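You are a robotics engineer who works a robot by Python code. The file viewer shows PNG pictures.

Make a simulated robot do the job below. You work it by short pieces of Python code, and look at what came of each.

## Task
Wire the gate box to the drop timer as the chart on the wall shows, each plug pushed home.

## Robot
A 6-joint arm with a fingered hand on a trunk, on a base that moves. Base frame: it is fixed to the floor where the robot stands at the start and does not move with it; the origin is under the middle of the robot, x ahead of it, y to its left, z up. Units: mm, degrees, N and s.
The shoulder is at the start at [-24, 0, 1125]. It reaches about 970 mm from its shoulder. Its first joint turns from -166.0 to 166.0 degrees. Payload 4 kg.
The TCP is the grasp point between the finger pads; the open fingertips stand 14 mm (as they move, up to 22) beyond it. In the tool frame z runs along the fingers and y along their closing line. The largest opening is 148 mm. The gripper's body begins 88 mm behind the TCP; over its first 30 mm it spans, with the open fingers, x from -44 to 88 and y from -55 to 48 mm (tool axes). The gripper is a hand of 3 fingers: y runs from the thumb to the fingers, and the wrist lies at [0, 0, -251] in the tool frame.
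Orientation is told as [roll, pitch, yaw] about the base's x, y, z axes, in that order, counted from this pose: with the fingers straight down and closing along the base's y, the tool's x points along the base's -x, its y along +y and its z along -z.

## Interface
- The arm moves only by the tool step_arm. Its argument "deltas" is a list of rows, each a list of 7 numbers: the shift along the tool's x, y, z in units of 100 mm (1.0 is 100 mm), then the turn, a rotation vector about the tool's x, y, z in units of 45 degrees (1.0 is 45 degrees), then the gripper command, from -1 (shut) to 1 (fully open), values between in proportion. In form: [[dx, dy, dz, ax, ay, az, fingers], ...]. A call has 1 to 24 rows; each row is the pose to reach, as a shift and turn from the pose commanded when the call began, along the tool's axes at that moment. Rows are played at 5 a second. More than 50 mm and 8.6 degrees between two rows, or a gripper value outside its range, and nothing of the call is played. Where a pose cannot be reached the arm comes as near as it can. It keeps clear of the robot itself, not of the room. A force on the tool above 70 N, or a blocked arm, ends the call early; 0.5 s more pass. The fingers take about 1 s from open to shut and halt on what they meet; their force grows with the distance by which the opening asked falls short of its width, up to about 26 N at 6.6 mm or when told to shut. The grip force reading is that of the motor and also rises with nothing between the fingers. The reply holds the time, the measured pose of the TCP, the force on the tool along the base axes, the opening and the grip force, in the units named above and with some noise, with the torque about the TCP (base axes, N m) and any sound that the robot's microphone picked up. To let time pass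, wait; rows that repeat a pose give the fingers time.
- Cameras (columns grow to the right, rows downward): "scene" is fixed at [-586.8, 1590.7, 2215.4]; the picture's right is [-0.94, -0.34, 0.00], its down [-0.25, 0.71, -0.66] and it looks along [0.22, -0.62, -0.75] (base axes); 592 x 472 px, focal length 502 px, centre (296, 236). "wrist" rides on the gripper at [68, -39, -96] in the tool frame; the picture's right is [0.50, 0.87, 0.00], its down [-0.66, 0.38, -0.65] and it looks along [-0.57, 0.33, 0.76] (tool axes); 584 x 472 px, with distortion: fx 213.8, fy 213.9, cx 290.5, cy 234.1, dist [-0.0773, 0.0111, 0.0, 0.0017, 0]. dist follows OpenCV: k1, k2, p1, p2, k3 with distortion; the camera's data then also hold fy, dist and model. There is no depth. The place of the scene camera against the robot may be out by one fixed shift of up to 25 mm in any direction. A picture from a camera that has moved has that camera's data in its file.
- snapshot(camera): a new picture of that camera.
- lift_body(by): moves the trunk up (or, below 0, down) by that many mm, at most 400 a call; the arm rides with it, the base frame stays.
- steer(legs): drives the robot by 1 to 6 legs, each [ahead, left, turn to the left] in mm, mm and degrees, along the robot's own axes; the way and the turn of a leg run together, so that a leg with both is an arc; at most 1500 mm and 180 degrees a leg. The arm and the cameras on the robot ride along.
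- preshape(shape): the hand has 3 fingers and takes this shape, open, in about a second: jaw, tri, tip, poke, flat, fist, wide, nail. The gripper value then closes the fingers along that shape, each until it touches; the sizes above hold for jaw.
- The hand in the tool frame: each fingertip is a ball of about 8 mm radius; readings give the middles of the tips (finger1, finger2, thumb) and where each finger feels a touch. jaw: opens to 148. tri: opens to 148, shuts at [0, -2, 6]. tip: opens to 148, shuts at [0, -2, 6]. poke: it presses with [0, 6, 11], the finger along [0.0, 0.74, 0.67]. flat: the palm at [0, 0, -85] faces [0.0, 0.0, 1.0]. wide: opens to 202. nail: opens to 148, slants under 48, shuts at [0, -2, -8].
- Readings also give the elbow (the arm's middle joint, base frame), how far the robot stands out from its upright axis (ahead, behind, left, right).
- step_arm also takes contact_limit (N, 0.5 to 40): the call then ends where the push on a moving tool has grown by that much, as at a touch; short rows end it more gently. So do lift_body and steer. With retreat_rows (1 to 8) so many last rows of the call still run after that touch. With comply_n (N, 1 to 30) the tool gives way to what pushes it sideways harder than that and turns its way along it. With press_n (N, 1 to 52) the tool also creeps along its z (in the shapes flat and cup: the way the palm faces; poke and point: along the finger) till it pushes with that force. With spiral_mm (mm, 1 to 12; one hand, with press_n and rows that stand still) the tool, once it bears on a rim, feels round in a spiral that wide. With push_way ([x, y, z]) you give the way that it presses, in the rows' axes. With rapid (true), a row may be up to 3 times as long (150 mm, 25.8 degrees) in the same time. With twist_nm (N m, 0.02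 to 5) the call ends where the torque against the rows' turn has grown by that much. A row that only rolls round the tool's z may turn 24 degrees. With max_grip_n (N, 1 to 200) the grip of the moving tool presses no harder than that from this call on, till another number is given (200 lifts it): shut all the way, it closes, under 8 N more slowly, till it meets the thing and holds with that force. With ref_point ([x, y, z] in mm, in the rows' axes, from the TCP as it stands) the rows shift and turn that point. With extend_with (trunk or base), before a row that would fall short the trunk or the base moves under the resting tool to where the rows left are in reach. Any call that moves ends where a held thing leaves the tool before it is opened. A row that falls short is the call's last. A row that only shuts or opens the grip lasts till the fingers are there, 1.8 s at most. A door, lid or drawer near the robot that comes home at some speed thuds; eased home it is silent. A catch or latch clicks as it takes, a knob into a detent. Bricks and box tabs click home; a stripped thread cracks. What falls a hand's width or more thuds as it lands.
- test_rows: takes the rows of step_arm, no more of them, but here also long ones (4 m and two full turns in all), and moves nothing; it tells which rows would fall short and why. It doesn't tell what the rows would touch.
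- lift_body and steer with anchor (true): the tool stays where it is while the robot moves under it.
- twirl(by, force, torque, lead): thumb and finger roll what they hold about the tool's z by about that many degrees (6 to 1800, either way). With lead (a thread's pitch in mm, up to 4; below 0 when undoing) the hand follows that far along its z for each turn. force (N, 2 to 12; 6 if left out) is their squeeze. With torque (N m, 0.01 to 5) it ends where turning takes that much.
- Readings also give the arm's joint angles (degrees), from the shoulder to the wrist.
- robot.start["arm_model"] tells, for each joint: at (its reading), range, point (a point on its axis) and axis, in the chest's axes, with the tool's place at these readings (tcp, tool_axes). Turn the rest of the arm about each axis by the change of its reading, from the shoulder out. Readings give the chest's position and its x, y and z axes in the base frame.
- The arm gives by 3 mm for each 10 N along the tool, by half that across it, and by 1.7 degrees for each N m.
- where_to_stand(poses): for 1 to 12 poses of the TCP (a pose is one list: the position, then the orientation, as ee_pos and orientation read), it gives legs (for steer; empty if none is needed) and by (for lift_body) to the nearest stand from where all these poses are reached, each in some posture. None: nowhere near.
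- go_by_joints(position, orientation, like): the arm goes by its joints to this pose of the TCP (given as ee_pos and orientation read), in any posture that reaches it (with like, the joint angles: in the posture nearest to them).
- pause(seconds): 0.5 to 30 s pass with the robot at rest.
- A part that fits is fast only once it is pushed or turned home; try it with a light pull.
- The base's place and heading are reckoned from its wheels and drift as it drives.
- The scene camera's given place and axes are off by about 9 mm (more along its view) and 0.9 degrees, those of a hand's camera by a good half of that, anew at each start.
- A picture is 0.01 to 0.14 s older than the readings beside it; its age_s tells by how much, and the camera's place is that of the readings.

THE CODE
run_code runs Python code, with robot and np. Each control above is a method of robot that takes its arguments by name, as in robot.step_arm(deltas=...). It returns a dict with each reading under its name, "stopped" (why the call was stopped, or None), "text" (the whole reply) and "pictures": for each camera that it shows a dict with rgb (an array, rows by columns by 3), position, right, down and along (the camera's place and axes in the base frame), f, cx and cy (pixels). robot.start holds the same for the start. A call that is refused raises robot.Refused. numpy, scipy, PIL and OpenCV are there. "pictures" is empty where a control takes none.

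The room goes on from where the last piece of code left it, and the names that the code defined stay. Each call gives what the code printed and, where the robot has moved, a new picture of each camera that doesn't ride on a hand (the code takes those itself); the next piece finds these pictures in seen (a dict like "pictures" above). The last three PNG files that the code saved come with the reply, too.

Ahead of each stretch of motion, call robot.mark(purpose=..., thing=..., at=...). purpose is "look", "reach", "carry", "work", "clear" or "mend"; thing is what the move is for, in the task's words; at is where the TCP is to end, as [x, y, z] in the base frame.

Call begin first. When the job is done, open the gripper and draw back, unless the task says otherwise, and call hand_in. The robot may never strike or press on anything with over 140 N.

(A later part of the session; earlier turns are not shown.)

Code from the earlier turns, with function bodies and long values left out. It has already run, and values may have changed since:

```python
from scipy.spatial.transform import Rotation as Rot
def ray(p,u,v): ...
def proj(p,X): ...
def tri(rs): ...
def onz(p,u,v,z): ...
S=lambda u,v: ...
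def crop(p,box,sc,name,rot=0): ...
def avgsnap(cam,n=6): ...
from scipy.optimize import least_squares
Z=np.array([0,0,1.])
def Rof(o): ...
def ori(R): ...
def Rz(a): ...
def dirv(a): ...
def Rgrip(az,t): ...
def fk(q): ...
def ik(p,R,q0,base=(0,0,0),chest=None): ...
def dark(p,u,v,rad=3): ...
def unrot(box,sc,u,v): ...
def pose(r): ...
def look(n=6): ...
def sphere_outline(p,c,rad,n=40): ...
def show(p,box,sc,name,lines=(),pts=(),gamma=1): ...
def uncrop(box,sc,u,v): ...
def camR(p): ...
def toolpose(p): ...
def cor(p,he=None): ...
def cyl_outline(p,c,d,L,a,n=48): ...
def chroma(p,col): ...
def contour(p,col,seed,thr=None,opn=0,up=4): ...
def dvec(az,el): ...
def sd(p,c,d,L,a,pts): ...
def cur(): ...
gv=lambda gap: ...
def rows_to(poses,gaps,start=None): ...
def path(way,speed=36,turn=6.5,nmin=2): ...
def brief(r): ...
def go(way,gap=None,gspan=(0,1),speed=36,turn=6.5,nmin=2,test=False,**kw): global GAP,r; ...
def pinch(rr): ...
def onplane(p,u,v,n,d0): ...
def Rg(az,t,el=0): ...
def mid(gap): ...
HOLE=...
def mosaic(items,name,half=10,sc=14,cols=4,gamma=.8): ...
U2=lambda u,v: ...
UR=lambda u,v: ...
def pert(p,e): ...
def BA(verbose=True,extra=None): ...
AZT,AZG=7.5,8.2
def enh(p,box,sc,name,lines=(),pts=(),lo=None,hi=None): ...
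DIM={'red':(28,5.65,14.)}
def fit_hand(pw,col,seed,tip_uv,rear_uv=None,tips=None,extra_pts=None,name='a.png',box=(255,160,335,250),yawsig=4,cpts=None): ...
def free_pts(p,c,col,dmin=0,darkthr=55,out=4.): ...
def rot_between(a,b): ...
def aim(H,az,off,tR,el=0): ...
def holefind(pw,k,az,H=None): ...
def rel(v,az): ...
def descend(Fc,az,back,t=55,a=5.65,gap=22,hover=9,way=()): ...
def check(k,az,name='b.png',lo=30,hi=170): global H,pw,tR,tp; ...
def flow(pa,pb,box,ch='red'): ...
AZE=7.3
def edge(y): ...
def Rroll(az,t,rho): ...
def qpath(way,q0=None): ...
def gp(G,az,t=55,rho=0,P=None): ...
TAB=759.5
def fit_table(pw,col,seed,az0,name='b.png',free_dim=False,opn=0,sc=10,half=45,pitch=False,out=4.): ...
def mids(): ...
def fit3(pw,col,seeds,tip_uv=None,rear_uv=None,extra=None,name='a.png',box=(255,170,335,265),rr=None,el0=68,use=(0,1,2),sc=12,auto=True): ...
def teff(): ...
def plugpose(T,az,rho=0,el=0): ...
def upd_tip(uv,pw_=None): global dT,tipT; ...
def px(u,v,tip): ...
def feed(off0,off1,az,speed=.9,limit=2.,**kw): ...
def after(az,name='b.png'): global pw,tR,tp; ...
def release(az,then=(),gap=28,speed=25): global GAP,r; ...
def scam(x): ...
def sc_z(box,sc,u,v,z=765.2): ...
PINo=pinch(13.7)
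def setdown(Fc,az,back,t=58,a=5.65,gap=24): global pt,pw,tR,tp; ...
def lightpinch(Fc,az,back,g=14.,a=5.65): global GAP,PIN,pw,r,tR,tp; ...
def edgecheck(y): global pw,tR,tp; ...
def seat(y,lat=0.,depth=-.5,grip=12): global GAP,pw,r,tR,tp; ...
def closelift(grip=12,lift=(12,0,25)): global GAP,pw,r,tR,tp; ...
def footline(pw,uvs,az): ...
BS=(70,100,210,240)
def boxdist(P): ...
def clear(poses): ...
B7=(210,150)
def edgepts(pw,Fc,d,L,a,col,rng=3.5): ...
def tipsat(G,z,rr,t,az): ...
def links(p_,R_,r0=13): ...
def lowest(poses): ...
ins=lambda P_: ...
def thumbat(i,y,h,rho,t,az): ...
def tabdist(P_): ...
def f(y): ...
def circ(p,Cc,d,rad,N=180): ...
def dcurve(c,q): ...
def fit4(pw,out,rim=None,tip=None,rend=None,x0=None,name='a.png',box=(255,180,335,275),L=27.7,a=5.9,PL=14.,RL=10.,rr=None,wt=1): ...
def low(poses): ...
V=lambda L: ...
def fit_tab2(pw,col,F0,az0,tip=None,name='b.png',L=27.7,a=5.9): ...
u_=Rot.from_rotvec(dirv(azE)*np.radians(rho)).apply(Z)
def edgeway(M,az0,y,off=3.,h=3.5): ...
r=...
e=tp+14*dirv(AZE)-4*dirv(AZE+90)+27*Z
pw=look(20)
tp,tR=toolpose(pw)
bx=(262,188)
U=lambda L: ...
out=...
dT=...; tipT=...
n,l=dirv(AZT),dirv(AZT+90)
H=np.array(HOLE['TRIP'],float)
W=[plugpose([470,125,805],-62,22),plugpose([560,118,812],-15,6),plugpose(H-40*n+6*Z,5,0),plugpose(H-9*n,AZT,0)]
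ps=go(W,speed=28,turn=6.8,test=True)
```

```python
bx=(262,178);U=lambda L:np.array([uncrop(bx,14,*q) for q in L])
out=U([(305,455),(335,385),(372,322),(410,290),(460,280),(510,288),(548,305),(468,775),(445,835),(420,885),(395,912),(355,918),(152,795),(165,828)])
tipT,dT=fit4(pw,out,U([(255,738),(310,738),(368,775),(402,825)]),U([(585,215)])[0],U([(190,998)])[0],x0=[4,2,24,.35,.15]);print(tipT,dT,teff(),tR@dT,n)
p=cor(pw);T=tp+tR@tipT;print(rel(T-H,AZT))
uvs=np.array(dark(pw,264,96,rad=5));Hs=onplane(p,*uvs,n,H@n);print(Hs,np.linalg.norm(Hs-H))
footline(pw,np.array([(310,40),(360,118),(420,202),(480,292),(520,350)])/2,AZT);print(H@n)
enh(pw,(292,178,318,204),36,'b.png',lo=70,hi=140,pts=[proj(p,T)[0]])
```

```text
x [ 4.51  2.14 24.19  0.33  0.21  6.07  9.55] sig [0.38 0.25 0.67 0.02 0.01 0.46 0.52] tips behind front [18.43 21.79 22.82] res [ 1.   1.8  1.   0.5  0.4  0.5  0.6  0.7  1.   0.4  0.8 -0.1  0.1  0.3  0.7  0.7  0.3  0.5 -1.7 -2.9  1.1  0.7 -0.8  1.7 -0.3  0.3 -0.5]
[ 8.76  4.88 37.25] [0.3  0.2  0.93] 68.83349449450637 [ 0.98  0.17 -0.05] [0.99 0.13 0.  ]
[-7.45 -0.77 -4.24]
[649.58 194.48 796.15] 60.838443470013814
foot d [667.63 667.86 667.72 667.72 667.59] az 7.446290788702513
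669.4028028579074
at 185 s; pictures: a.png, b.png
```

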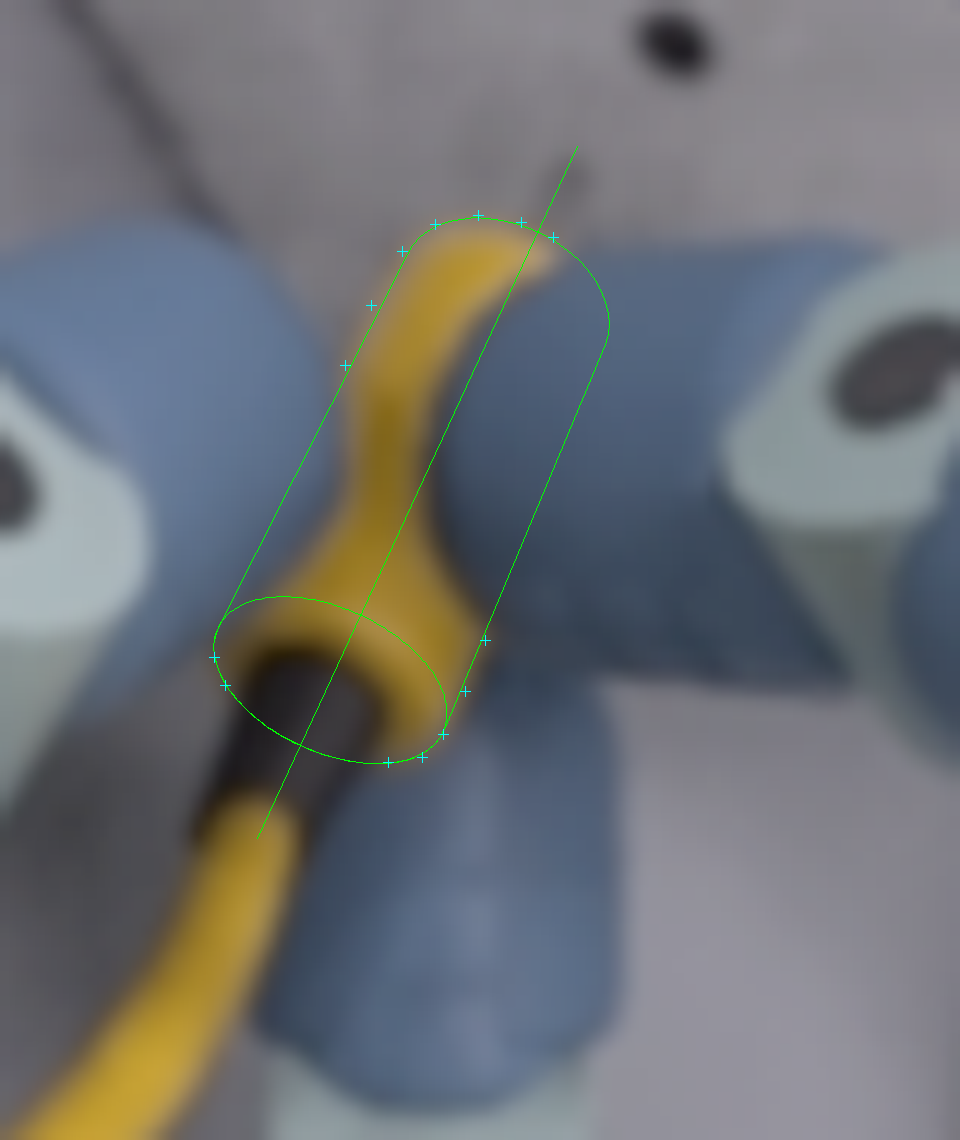

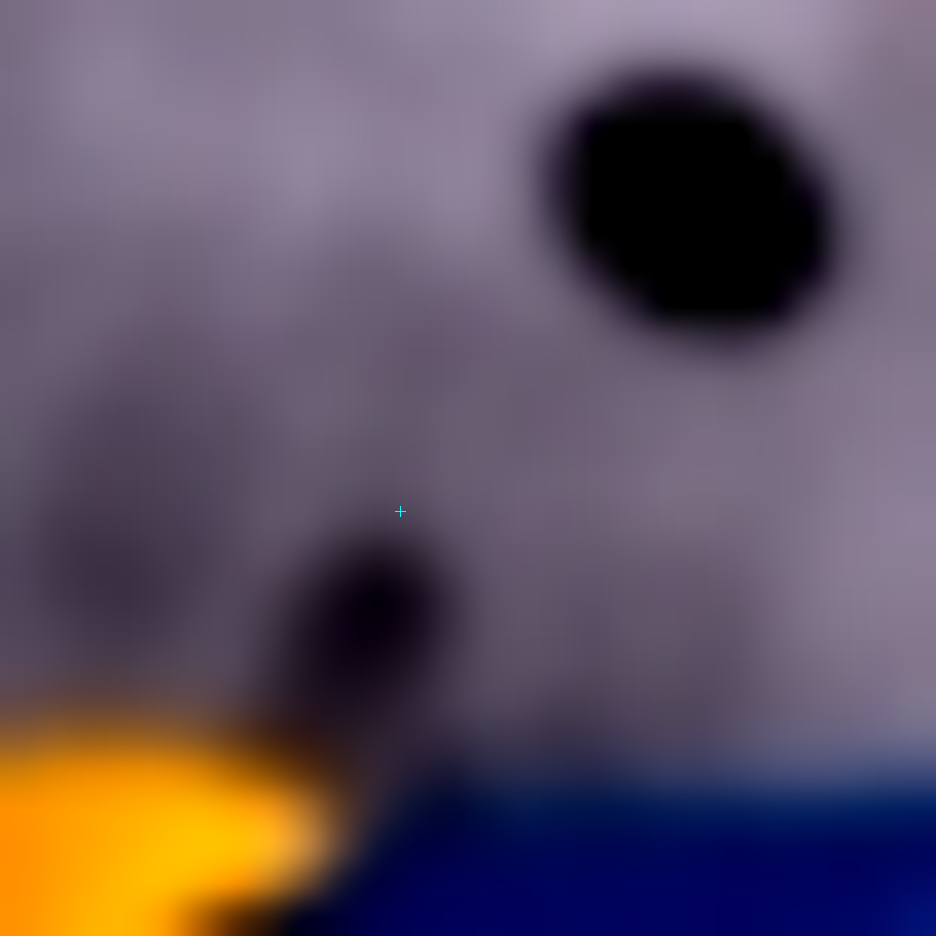

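```python
def fit5(pw,out,touches,tips,tip=None,rend=None,x0=None,L=27.7,PL=14.,name='a.png'):
    p=cor(pw);tp,tR=toolpose(pw);T=np.array(tips);Q=np.array(touches)
    def geo(x): d=np.array([x[3],x[4],1.]);return x[:3],d/np.linalg.norm(d)
    def f(x):
        Ft,dt=geo(x);Fc,d=tp+tR@Ft,tR@dt;res=[(sd(p,Fc-L/2*d,d,L,5.9,out)-x[7])/.35]
        if tip is not None: res.append((proj(p,Fc+(PL-.8)*d)[0]-tip)/.6)
        if rend is not None: res.append((proj(p,Fc-(L+9.6)*d)[0]-rend)/.9)
        res.append([(np.linalg.norm(np.cross(t_-Ft,dt))-5.9-x[5])/.8 for t_ in T]+[(np.linalg.norm(np.cross(t_-Ft,dt))-x[6])/.7 for t_ in Q]+[(x[5]-5.9)/.8,(x[6]-5.9)/.5,x[7]/.4]);return np.concatenate(res)
    s=least_squares(f,np.r_[x0 if x0 is not None else [4,2,23,.3,.2],5.8,5.9,0],loss='soft_l1',f_scale=2);x=s.x;Ft,dt=geo(x)
    print('x',x,'sig',np.sqrt(np.diag(np.linalg.inv(s.jac.T@s.jac))),'res',s.fun.round(1))
    Fc,d=tp+tR@Ft,tR@dt
    show(pw,(255,180,335,275),12,name,[cyl_outline(p,Fc-L/2*d,d,L,5.9)[0],circ(p,Fc-L*d,d,5.9),proj(p,np.array([Fc-(L+9.6)*d,Fc+PL*d]))],pts=out,gamma=.7)
    return Ft+PL*dt,dt
tipT,dT=fit5(pw,out,r['touch'],r['fingertips'],uncrop((292,178),36,425,555),U([(190,998)])[0]);print(tipT,dT,tR@dT)
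uvh=proj(p,H)[0];Hh=onplane(p,*uvh,n,H@n-1.7);T=tp+tR@tipT;print(rel(T-Hh,AZT))
```

```text
x [ 3.83  2.61 25.31  0.33  0.22  6.23  6.25  0.45] sig [0.34 0.25 0.47 0.02 0.01 0.41 0.34 0.16] res [ 0.2  1.3  0.4 -0.1 -0.2 -0.2 -0.2 -0.1  0.4 -0.2  0.6 -0.4 -0.5 -0.2 -1.6 -0.3  1.   0.2 -0.   0.5 -0.   0.8  0.2 -0.1  0.4  0.7  1.1]
[ 8.08  5.42 38.35] [0.3  0.2  0.93] [ 0.99  0.17 -0.04]
[-4.83 -2.39 -6.06]
at 185 s; pictures: a.png
```

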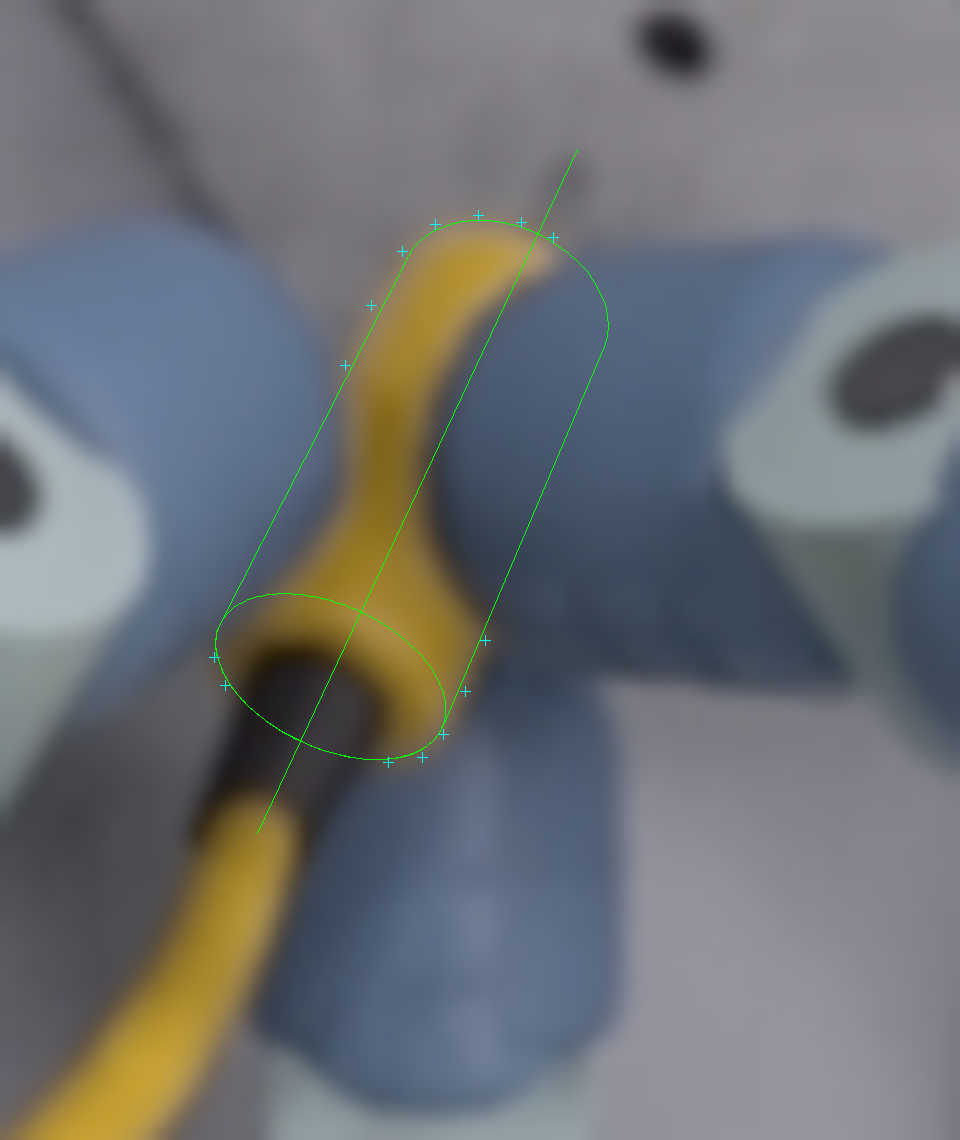

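```python
H=Hh.copy();HOLE['TRIP']=H.copy()
robot.mark(purpose='work',thing='yellow plug into TRIP',at=list(aim(H,AZT,-14,tR)[0]))
go([aim(H,AZT,3,tR)],speed=3,nmin=3,contact_limit=3)
check('TRIP',AZT,lo=50,hi=160)
```

```text
time: 186.2 | ee_pos: [613.2, 131.2, 803.5] | orientation: [51.7, 53.7, -113.4] | contact_force: [-0.1, -0.9, -0.8] | moment: [-0.01, 0.01, 0.0] | finger_gap: 13.5 | finger_force: 8.4 | fingertips: [[7.6, 4.6, 2.9], [-11.6, 7.2, 5.0], [-0.5, -13.8, 4.7]] | touch: [[3.9, 1.1, 6.0], [-7.2, 3.4, 3.9], [-1.3, -6.9, 3.8]] | joint angles: [33.4, 59.6, 0.0, 116.3, -33.5, -72.6, 62.3] | joints allow a turn about the tool's z of: [110.0, -230.0]
hole [655.65 135.3  797.42] [304.14 190.32] tip-hole [-3.09  0.77  0.29] tip px [302.7  192.02]
at 186 s; pictures: scene, b.png
```

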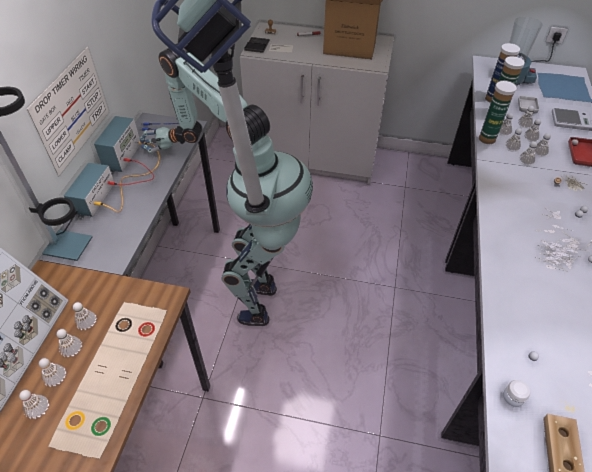

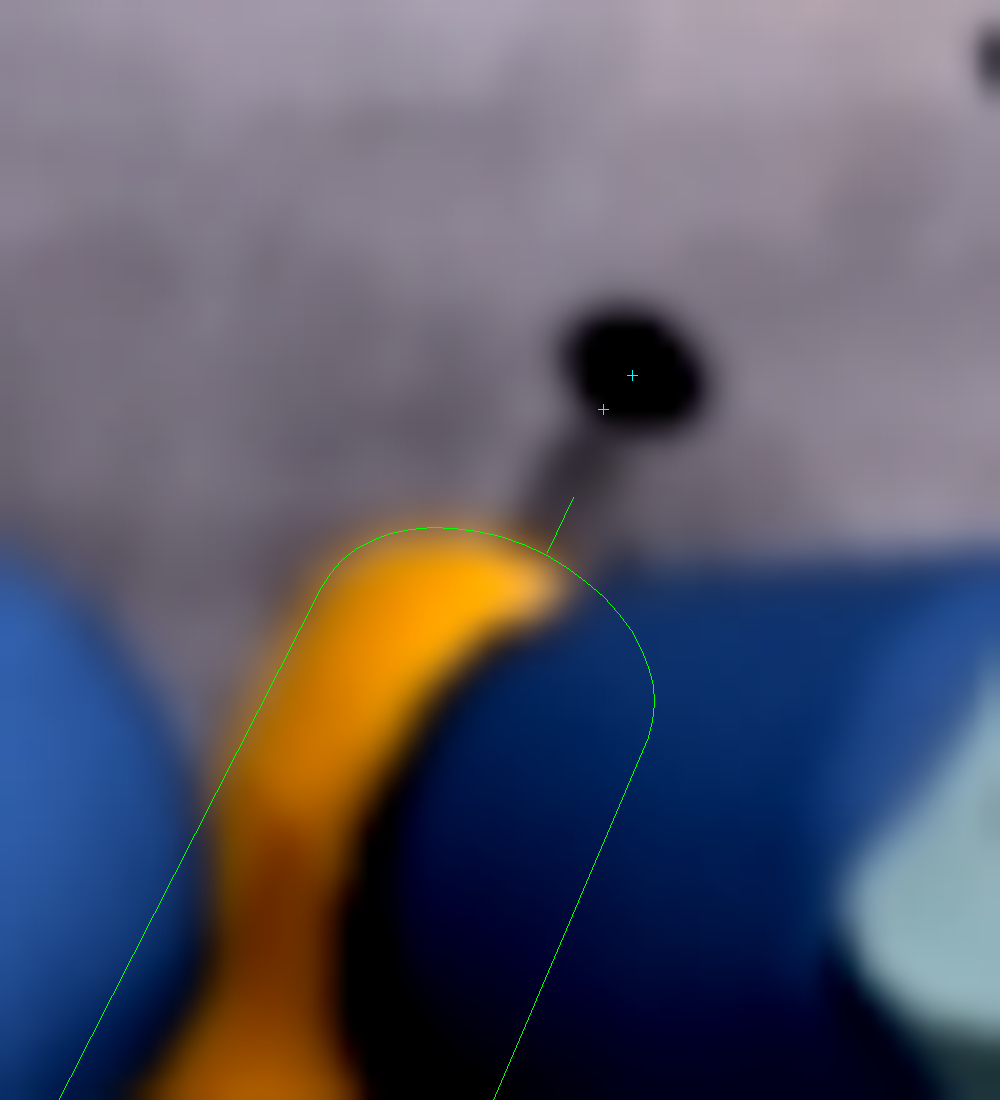

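```python
feed(1.5,-7,AZT,speed=1.2,limit=3)
after(AZT)
```

```text
time: 189.1 | ee_pos: [621.4, 129.6, 804.2] | orientation: [51.8, 53.7, -113.4] | contact_force: [-0.6, 0.3, 0.4] | moment: [-0.01, 0.02, -0.03] | finger_gap: 12.8 | finger_force: 12.6 | fingertips: [[7.6, 4.6, 2.9], [-10.0, 6.9, 4.2], [0.8, -12.1, 5.2]] | touch: [[2.8, 2.4, 4.6], [-7.1, 3.1, 3.4], [-0.9, -6.6, 3.6]] | joint angles: [32.8, 59.7, 0.0, 115.1, -33.2, -71.6, 62.9] | joints allow a turn about the tool's z of: [110.0, -230.0] | stopped in row 11: the force on the tool changed by as much as was asked; the commanded pose now lies on the row's line, as far along as the tool got
tip-hole [5.91 0.79 1.35]
at 189 s; pictures: scene, b.png
```

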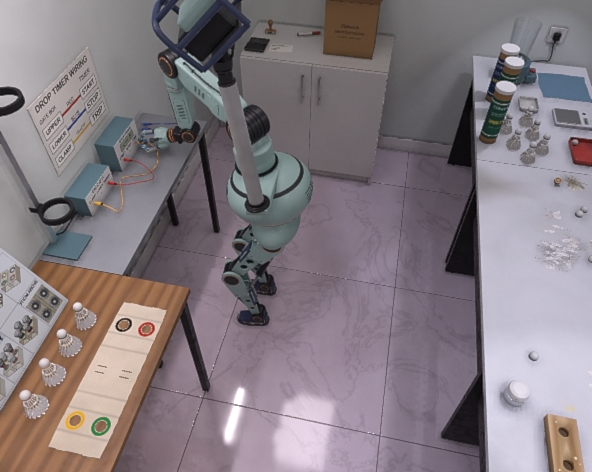

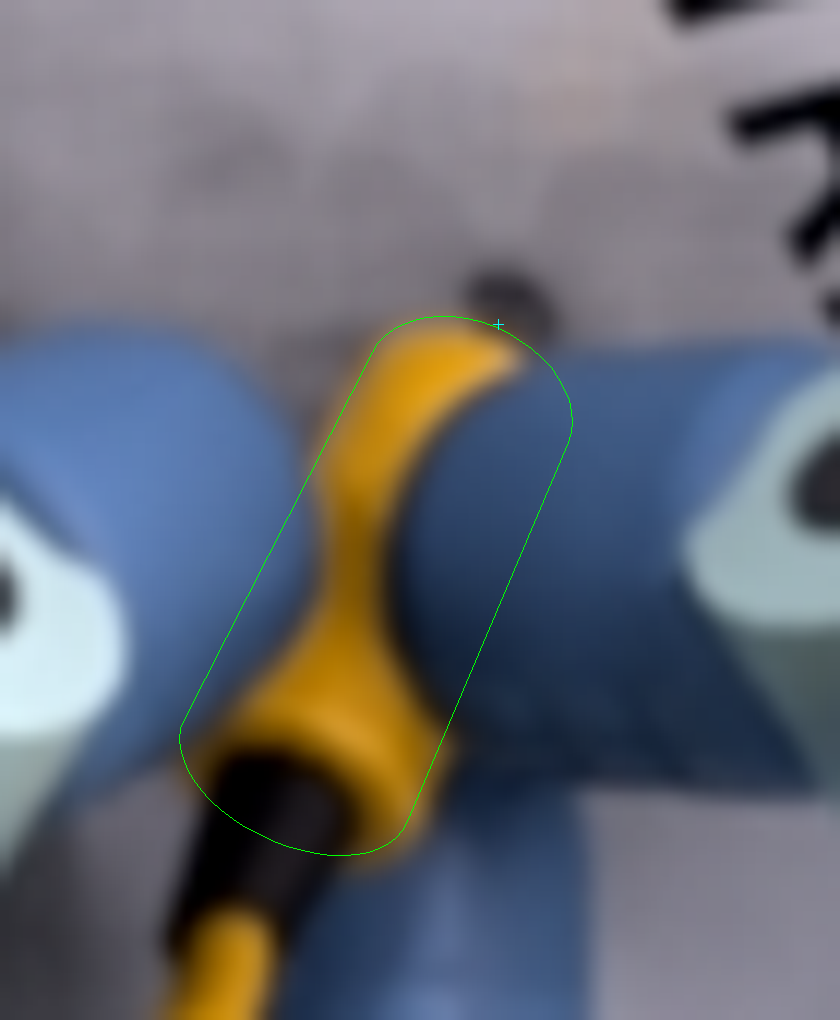

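```python
tp,tR=cur()
robot.mark(purpose='work',thing='press the yellow plug home in TRIP',at=list(tp+9*n))
fw=list(map(float,tR.T@n))
r=robot.step_arm(deltas=[[0,0,0,0,0,0,-1]]*12,press_n=15,push_way=fw,max_grip_n=22);brief(r)
after(AZT)
```

```text
time: 191.8 | ee_pos: [632.5, 132.4, 805.9] | orientation: [51.7, 53.7, -113.4] | contact_force: [-13.5, -1.0, 3.2] | mean force: [-9.37, -1.09, 2.05] | moment: [0.0, -0.08, -0.02] | finger_gap: 13.2 | finger_force: 22.1 | fingertips: [[7.2, 3.8, 3.1], [-9.6, 7.1, 3.6], [0.8, -12.1, 5.2]] | touch: [[3.7, 3.2, 7.4], [-7.3, 4.0, 4.1], [-0.5, -6.9, 3.9]] | joint angles: [32.0, 59.8, 0.0, 113.2, -32.6, -70.1, 63.9] | joints allow a turn about the tool's z of: [100.0, -230.0] | heard: snap
tip-hole [15.39  0.69  1.8 ]
at 192 s; pictures: scene, b.png
```

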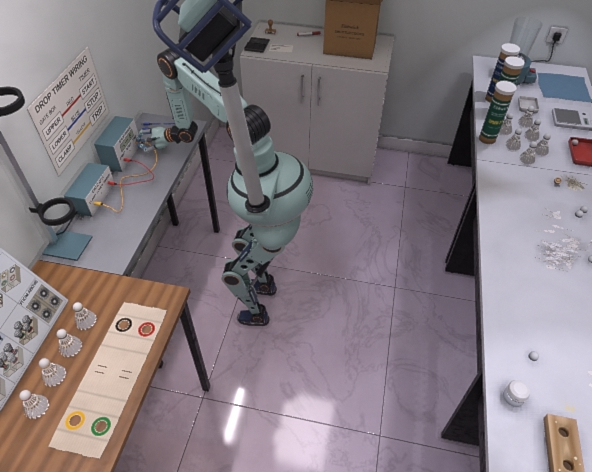

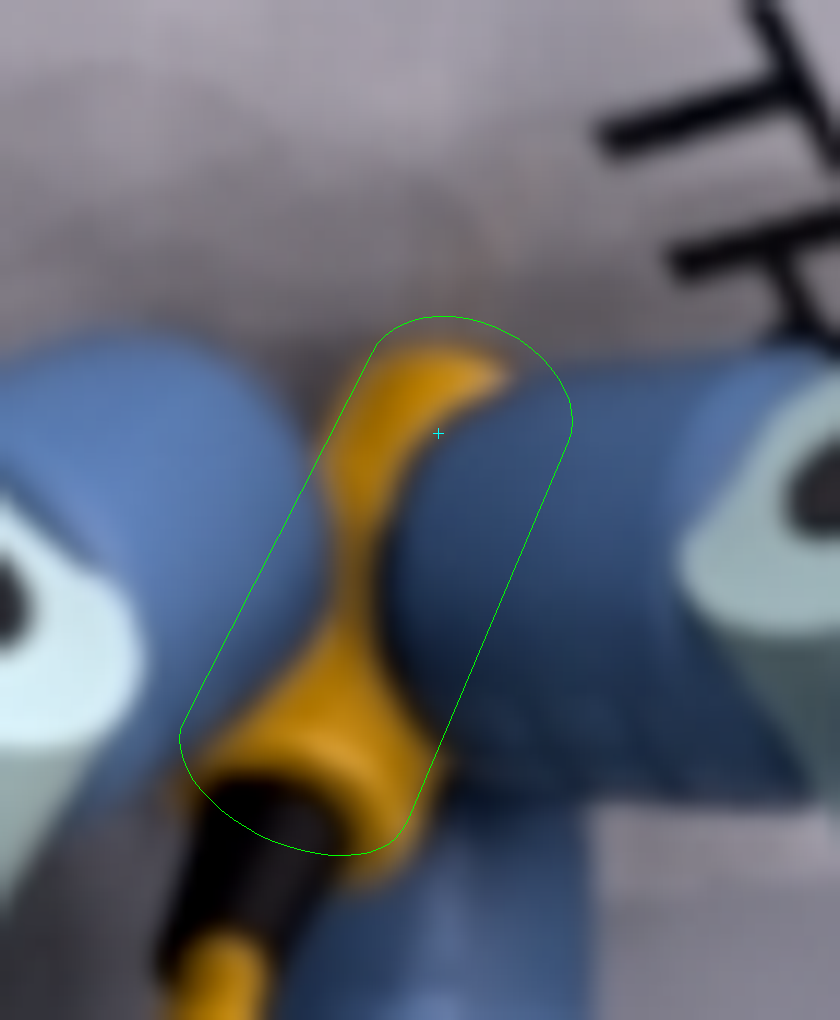

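```python
robot.mark(purpose='work',thing='light pull on the yellow plug in TRIP',at=list(tp))
bw=list(map(float,-tR.T@n))
r=robot.step_arm(deltas=[[0,0,0,0,0,0,-1]]*6,press_n=3,push_way=bw);brief(r)
after(AZT)
show(pw,(270,230,430,440),5,'a.png',gamma=.8)
sc=avgsnap('scene');crop(sc,BS,7,'c.png')
```

```text
time: 193.3 | ee_pos: [631.0, 133.2, 805.7] | orientation: [52.2, 53.7, -113.0] | contact_force: [4.6, 0.5, 1.0] | mean force: [2.62, 0.58, 0.3] | moment: [0.01, -0.12, 0.0] | finger_gap: 11.9 | finger_force: 22.2 | fingertips: [[7.5, 4.0, 2.7], [-9.2, 8.5, 5.2], [0.3, -10.4, 5.4]] | touch: [[3.9, 3.5, 7.6], [-5.9, 4.1, 4.9], [-0.9, -7.3, 3.8]] | joint angles: [32.2, 59.9, 0.0, 113.7, -32.8, -70.9, 63.5] | joints allow a turn about the tool's z of: [110.0, -230.0]
tip-hole [14.89 -0.59  2.11]
at 193 s; pictures: scene, b.png, a.png, c.png
```

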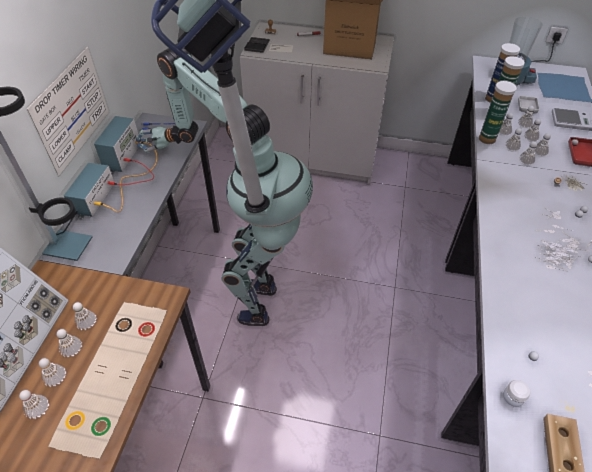

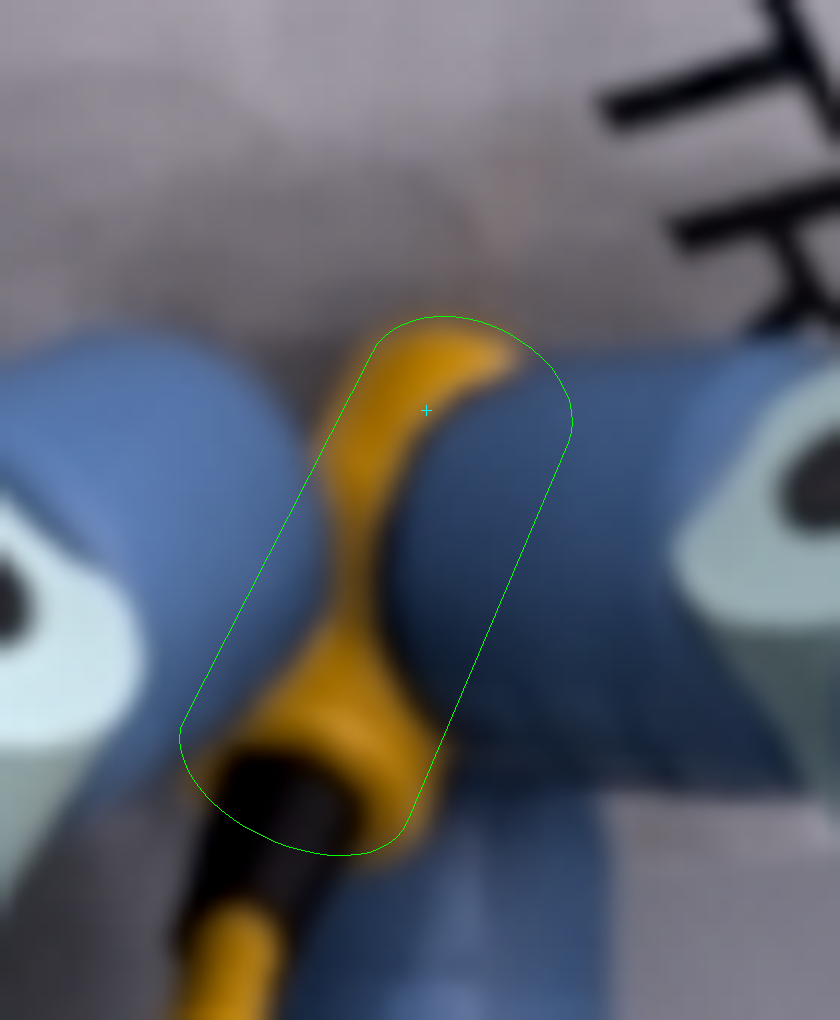

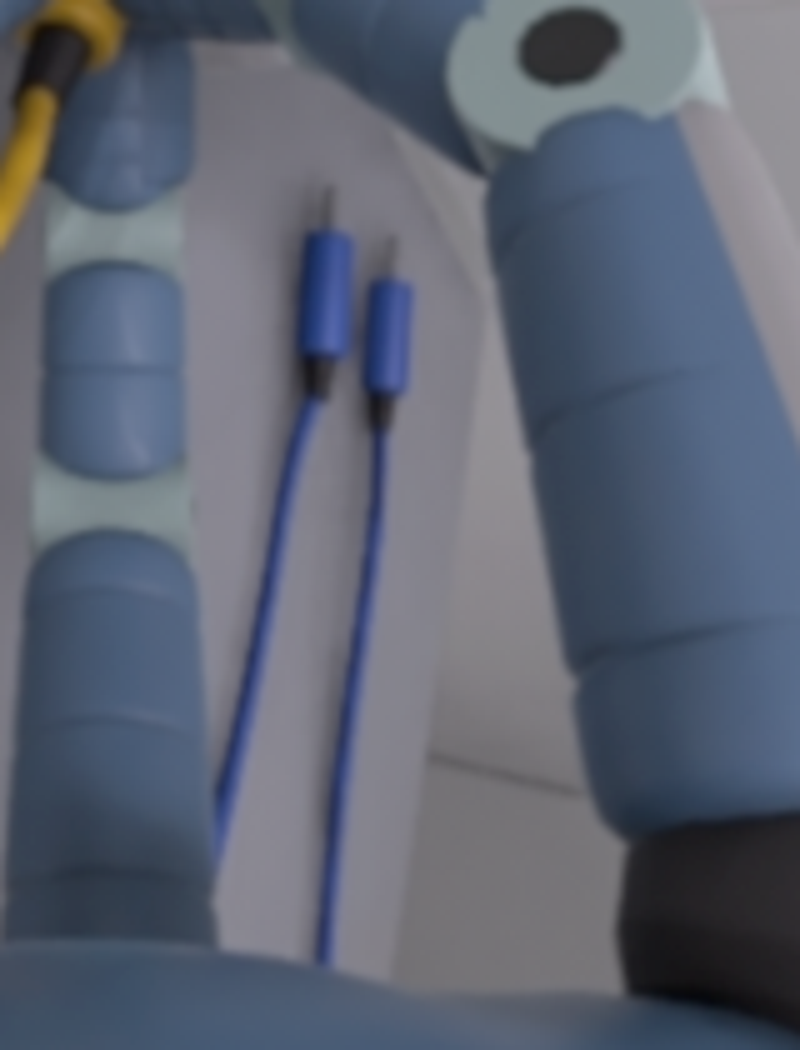

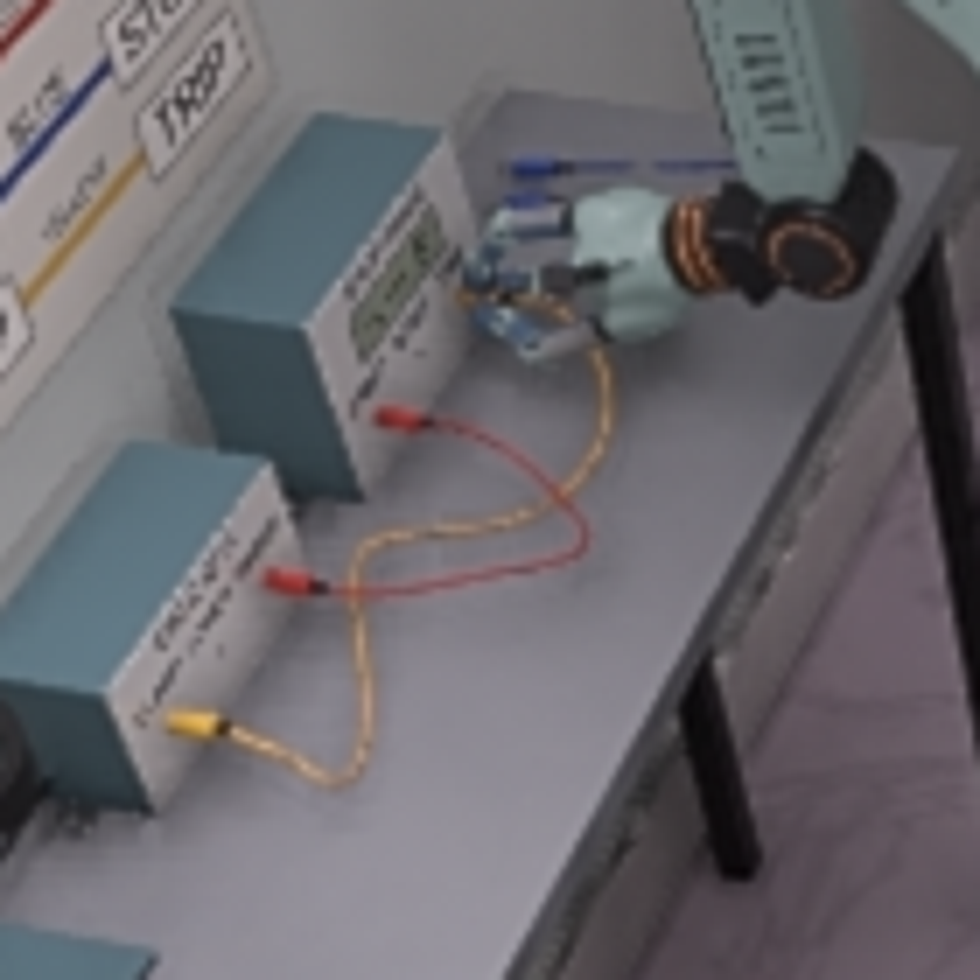

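```python
p=cor(pw);V=lambda u,v,z:onz(p,*uncrop((270,230),5,u,v),z)
for uv in[(385,125),(484,315),(456,550),(427,750),(390,975)]: print('edge',V(*uv,TAB))
for nm,uv in dict(b2tip=(329,187),b2f=(327,235),b2r=(323,355),b2rel=(315,400),b1tip=(394,236),b1f=(391,282),b1r=(386,392),b1rel=(381,432),c2a=(285,500),c2b=(250,680),c2c=(222,820),c1a=(372,560),c1b=(345,750),c1c=(325,960)).items(): print(nm,V(*uv,765.3 if nm[0]=='b' else 762))
for uv in[(505,92),(700,118),(880,142),(962,152)]: print('scene edge',sc_z(BS,7,*uv,TAB))
for uv in[(512,168),(555,167),(506,207),(548,203),(872,188),(790,222),(800,160)]: print('scene',sc_z(BS,7,*uv,764))
```

```text
edge [767.2  -14.36 759.5 ]
edge [ 777.2  -114.85  759.5 ]
edge [ 700.03 -128.77  759.5 ]
edge [ 645.23 -136.23  759.5 ]
edge [ 592.95 -141.76  759.5 ]
b2tip [717.36  12.7  765.3 ]
b2f [707.27   6.86 765.3 ]
b2r [683.6   -7.64 765.3 ]
b2rel [673.18 -10.07 765.3 ]
b1tip [735.28 -25.8  765.3 ]
b1f [723.71 -30.91 765.3 ]
b1r [698.47 -43.88 765.3 ]
b1rel [688.57 -46.68 765.3 ]
c2a [651.61 -16.13 762.  ]
c2b [616.31 -24.04 762.  ]
c2c [591.93 -29.48 762.  ]
c1a [664.49 -66.55 762.  ]
c1b [623.2  -77.03 762.  ]
c1c [584.77 -93.23 762.  ]
scene edge [ 778.18 -108.16  759.5 ]
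scene edge [ 636.13 -126.86  759.5 ]
scene edge [ 506.98 -143.87  759.5 ]
scene edge [ 449.22 -152.48  759.5 ]
scene [724.32 -28.92 764.  ]
scene [697.55 -39.64 764.  ]
scene [705.8   9.9 764. ]
scene [681.64  -3.32 764.  ]
scene [485.22 -90.73 764.  ]
scene [519.64 -39.27 764.  ]
scene [ 545.33 -102.18  764.  ]
at 193 s; pictures: none, as the robot has not moved
```

```python
COL='blue';DIM['blue']=(27.7,5.9,14.)
ES=np.array([650.,-131,760]);NIN=dirv(AZE+90)
def edge(s): return ES+dirv(AZE)*(s-ES[0])/np.cos(np.radians(AZE))
ins=lambda P_:(np.asarray(P_)-ES)@NIN
def tabdist(P_): return np.hypot(np.clip(-ins(P_),0,None),np.clip(P_[...,2]-TAB,0,None))
FA,azA=np.array([724,-30.5,765.4]),25;G=FA-21*dirv(azA)
W=[gp([625,70,845],12,64,P=PINo),gp([680,-28,812],22,59,P=PINo),gp(np.r_[(G+3*dirv(azA+90))[:2],785],azA,57,P=PINo)]
tp,tR=cur()
ps=go([(tp-5*n+6*Z,tR),(tp-14*n+34*Z,tR)]+W,speed=24,turn=7,test=True);clear(ps)
azE=AZE;rho=35;u_=Rot.from_rotvec(dirv(azE)*np.radians(rho)).apply(Z)
ps=go([gp(edge(700)+u_*5,azE,58,rho)],speed=48,turn=8,test=True)
```

```text
13 every row is in reach
fingertips at the last pose, as now bent (base frame): [[707.0, -34.0, 800.0], [707.0, -47.0, 788.0], [697.0, -28.0, 787.0]]
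[625. 130. 813.] [ 27. 109. 135. 266.  48.  81.  82.] [ 51. 124.  93. 144. 123.  40.  39.]
[618. 130. 835.] [ 34. 117. 142. 275.  56.  88.  89.] [ 73. 146. 115. 166. 145.  61.  61.]
[618. 122. 844.] [ 35. 119. 142. 276.  58.  90.  91.] [ 82. 157. 127. 180. 155.  72.  72.]
[620.  99. 851.] [ 37. 121. 143. 277.  60. 100.  94.] [ 88. 166. 136. 193. 162.  80.  80.]
[622.  73. 854.] [ 42. 122. 144. 279.  63. 115.  96.] [ 91. 171. 141. 203. 165.  84.  84.]
[626.  53. 853.] [ 53. 121. 148. 280.  70. 128.  96.] [ 90. 171. 142. 206. 164.  84.  84.]
[634.  32. 849.] [ 68. 116. 153. 281.  80. 143.  94.] [ 86. 169. 140. 206. 161.  81.  81.]
[645.  11. 843.] [ 86. 112. 159. 282.  93. 158.  95.] [ 81. 164. 136. 203. 155.  76.  76.]
[657.  -8. 836.] [103. 109. 166. 282. 107. 174. 100.] [ 73. 157. 130. 199. 148.  70.  69.]
[670. -22. 827.] [118. 109. 173. 282. 121. 186. 105.] [ 64. 150. 123. 194. 139.  62.  62.]
[682. -31. 818.] [128. 109. 177. 280. 130. 195. 109.] [ 55. 141. 115. 188. 130.  53.  53.]
[696. -36. 802.] [135. 108. 179. 275. 137. 201. 111.] [ 39. 127. 102. 177. 115.  39.  39.]
[703. -37. 794.] [137. 107. 179. 272. 139. 203. 112.] [ 31. 119.  94. 171. 106.  31.  31.]
7 every row is in reach
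fingertips at the last pose, as now bent (base frame): [[705.0, -134.0, 776.0], [700.0, -138.0, 760.0], [697.0, -120.0, 771.0]]
at 193 s; pictures: scene
```

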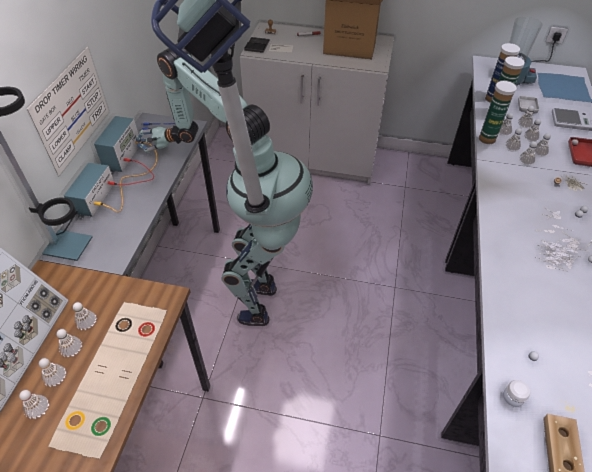

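```python
robot.mark(purpose='clear',thing='yellow plug in TRIP',at=list(tp-14*n+34*Z))
r=robot.step_arm(deltas=[[0,0,0,0,0,0,gv(24)]],max_grip_n=7);GAP=24;brief(r)
tp,tR=cur()
robot.mark(purpose='reach',thing='blue lead plug',at=list(W[-1][0]))
go([(tp-5*n+6*Z,tR),(tp-14*n+34*Z,tR)]+W,speed=22,turn=7)
pw=look(16);tp,tR=toolpose(pw)
show(pw,(0,0,584,472),2,'a.png',gamma=.8);show(pw,(210,150,370,310),7,'b.png',gamma=.7)
sc=avgsnap('scene');crop(sc,BS,7,'c.png')
```

```text
time: 194.8 | ee_pos: [631.0, 133.3, 805.6] | orientation: [52.2, 53.7, -113.0] | contact_force: [-0.2, 0.3, -0.5] | mean force: [0.31, -0.39, 0.11] | moment: [-0.02, 0.01, -0.01] | finger_gap: 23.9 | finger_force: 0.1 | fingertips: [[18.1, 10.3, 6.2], [-17.4, 9.8, 6.4], [0.3, -20.2, 6.4]] | joint angles: [32.2, 59.9, 0.0, 113.7, -32.7, -70.9, 63.5] | joints allow a turn about the tool's z of: [100.0, -230.0]
time: 197.9 | ee_pos: [699.2, -37.6, 793.0] | orientation: [37.3, 46.7, -108.6] | contact_force: [0.4, 0.4, 0.0] | moment: [0.0, -0.03, 0.01] | finger_gap: 23.9 | finger_force: 0.0 | fingertips: [[18.1, 10.3, 6.2], [-17.4, 9.8, 6.4], [0.3, -20.2, 6.4]] | joint angles: [47.5, 70.0, 0.0, 68.5, -87.7, -52.6, 105.4] | joints allow a turn about the tool's z of: [60.0, -270.0]
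at 198 s; pictures: scene, a.png, b.png, c.png
```

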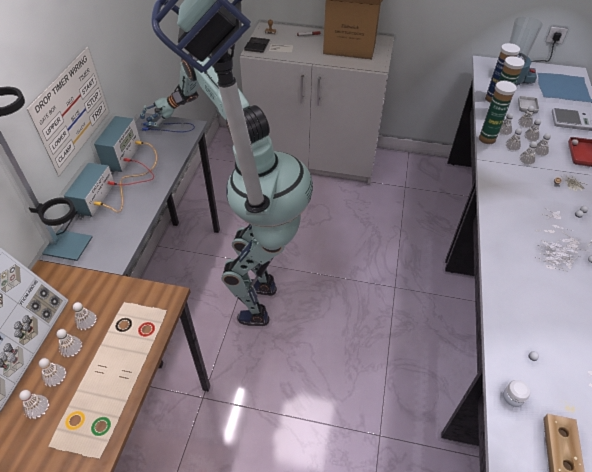

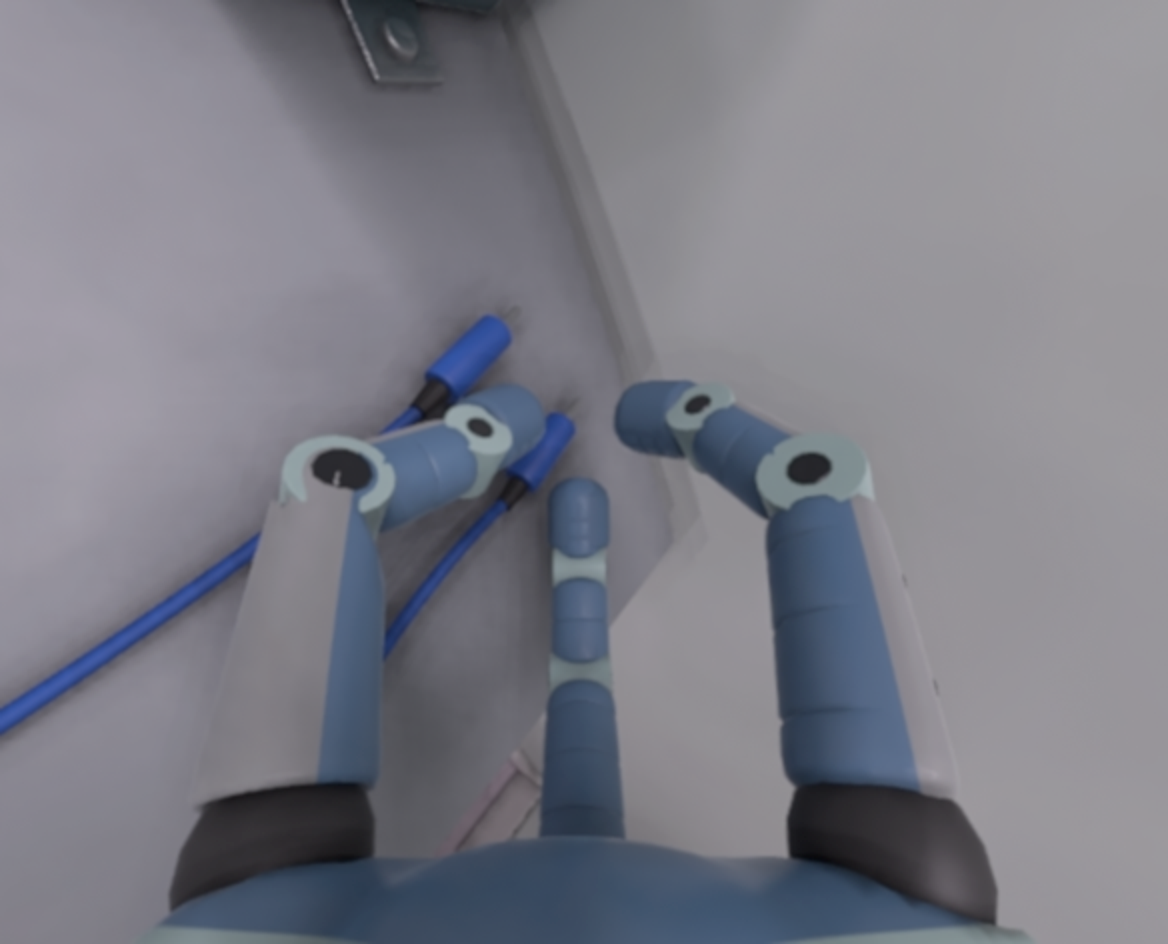

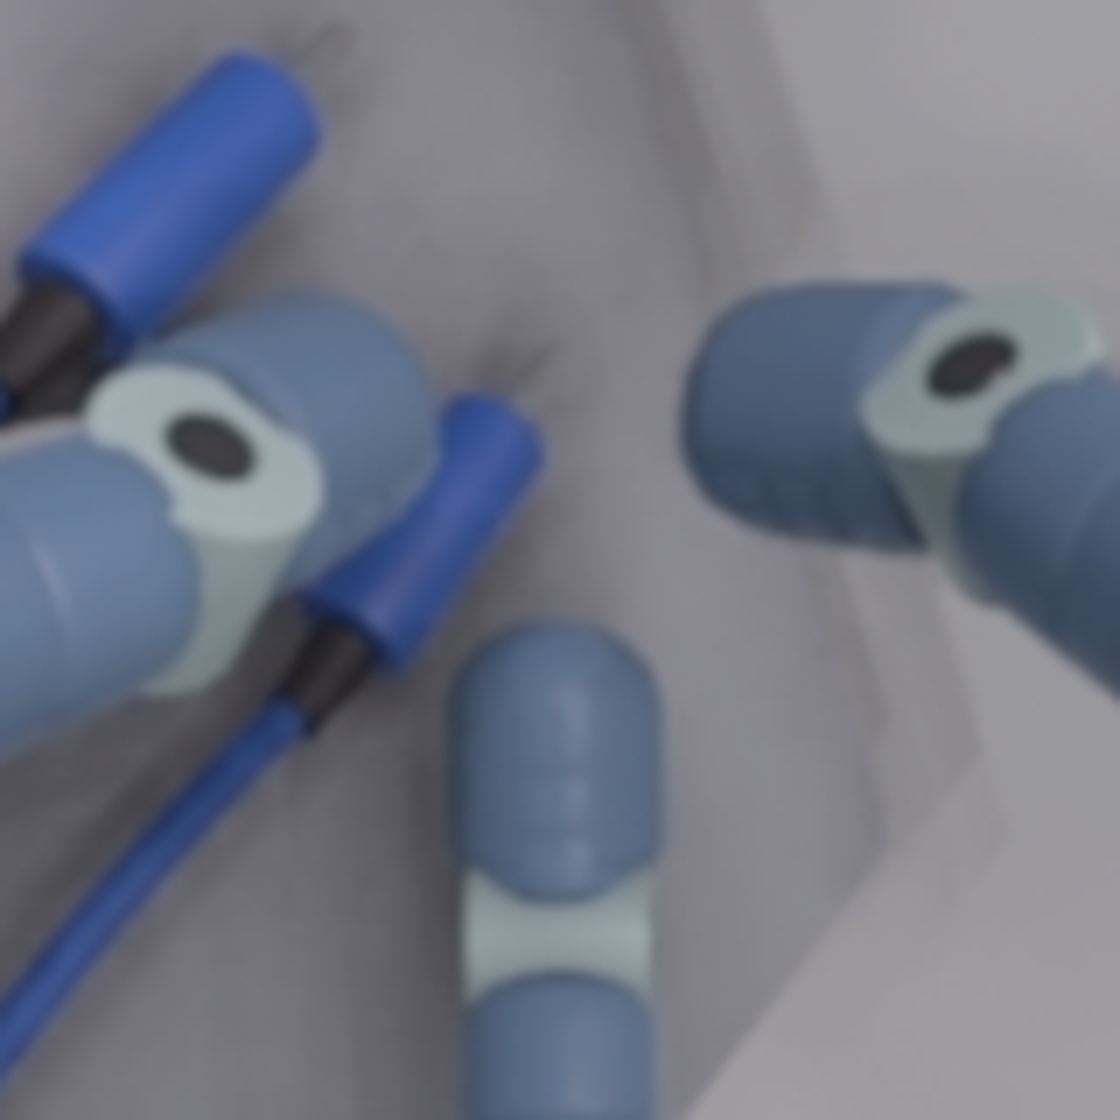

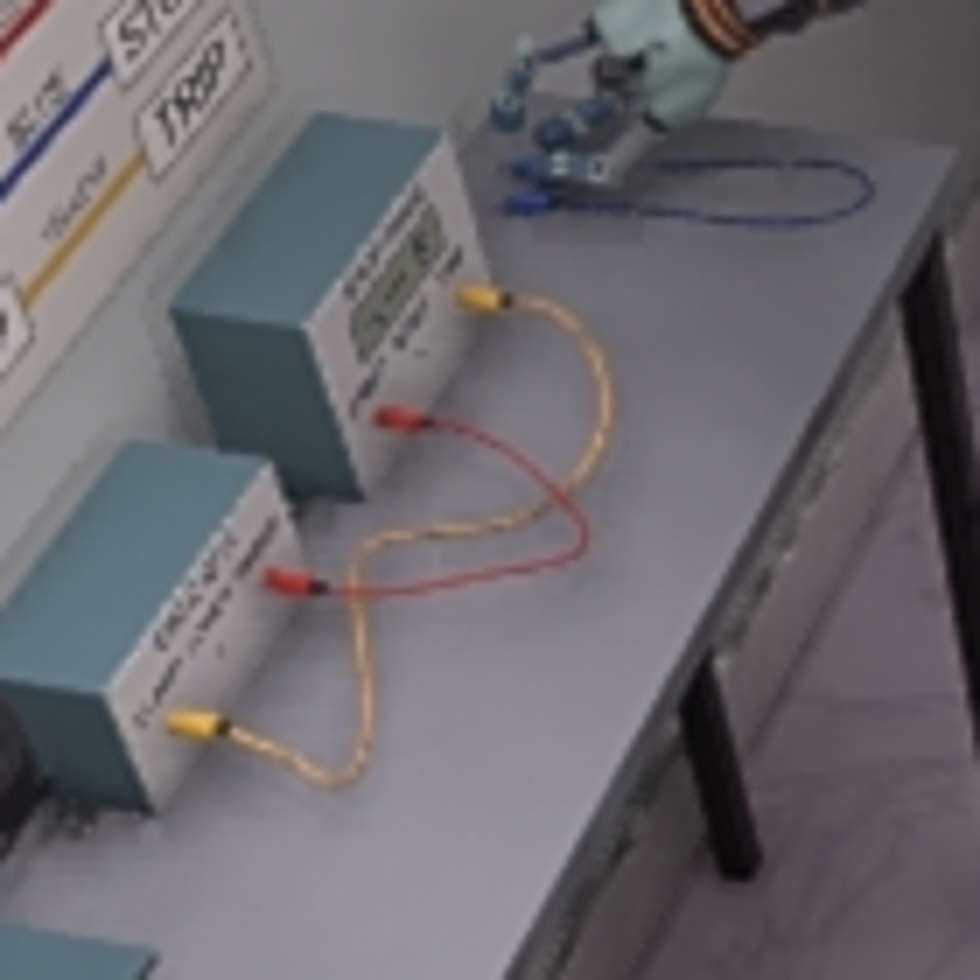

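```python
def chroma(p,col):
    a=p.get('f32',p['rgb']).astype(float);R_,G_,B_=a[...,0],a[...,1],a[...,2]
    return {'red':R_-(G_+B_)/2,'yellow':(R_+G_)/2-B_,'blue':B_-1.35*G_+22}[col]
p=cor(pw)
F0,az0=fit_table(pw,'blue',uncrop(B7,7,180,190),28,name=None,out=3.)
B2,azB2=fit_tab2(pw,'blue',F0,az0,uncrop(B7,7,348,25),name='a.png')
F0,az0=fit_table(pw,'blue',uncrop(B7,7,460,490),25,name=None,out=3.)
FA,azA=fit_tab2(pw,'blue',F0,az0,uncrop(B7,7,560,340))
for uv in[(885,850),(820,940),(750,1030),(690,1112)]: P_=onz(p,*uncrop(B7,7,*uv),TAB);print(P_,ins(P_).round(1))
for uv in[(540,717),(512,755),(470,815),(440,853)]: P_=onz(p,uv[0]/2-.25,uv[1]/2-.25,TAB);print(P_,ins(P_).round(1))
G=FA-21*dirv(azA)
for b in(28,38): print(rel(B2-b*dirv(azB2)-G,azA))
for uv in[(395,425),(255,545),(100,660)]: print(rel(onz(p,uv[0]/2,uv[1]/2,762)-G,azA))
```

```text
blue front [706.44   6.3  765.4 ] az 23.6 el -0.0 L 27.7 a 5.90 res 0.22 n 149
fit2 [706.44   6.22  23.45] 0.21 68
blue front [722.07 -30.03 765.4 ] az 24.9 el -0.0 L 27.7 a 5.90 res 0.13 n 80
fit2 [721.97 -29.99  24.59] 0.09 37
[ 779.05 -115.76  759.5 ] -1.3
[ 759.57 -118.69  759.5 ] -1.7
[ 741.11 -120.7   759.5 ] -1.4
[ 726.52 -122.92  759.5 ] -1.7
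[ 674.3  -129.55  759.5 ] -1.6
[ 658.55 -132.3   759.5 ] -2.4
[ 636.93 -137.16  759.5 ] -4.4
[ 623.73 -138.82  759.5 ] -4.4
[-6.05 39.95  0.  ]
[-16.05  40.15   0.  ]
[-20.98  40.78  -3.4 ]
[-63.72  45.93  -3.4 ]
[-95.34  52.98  -3.4 ]
at 198 s; pictures: a.png, b.png
```

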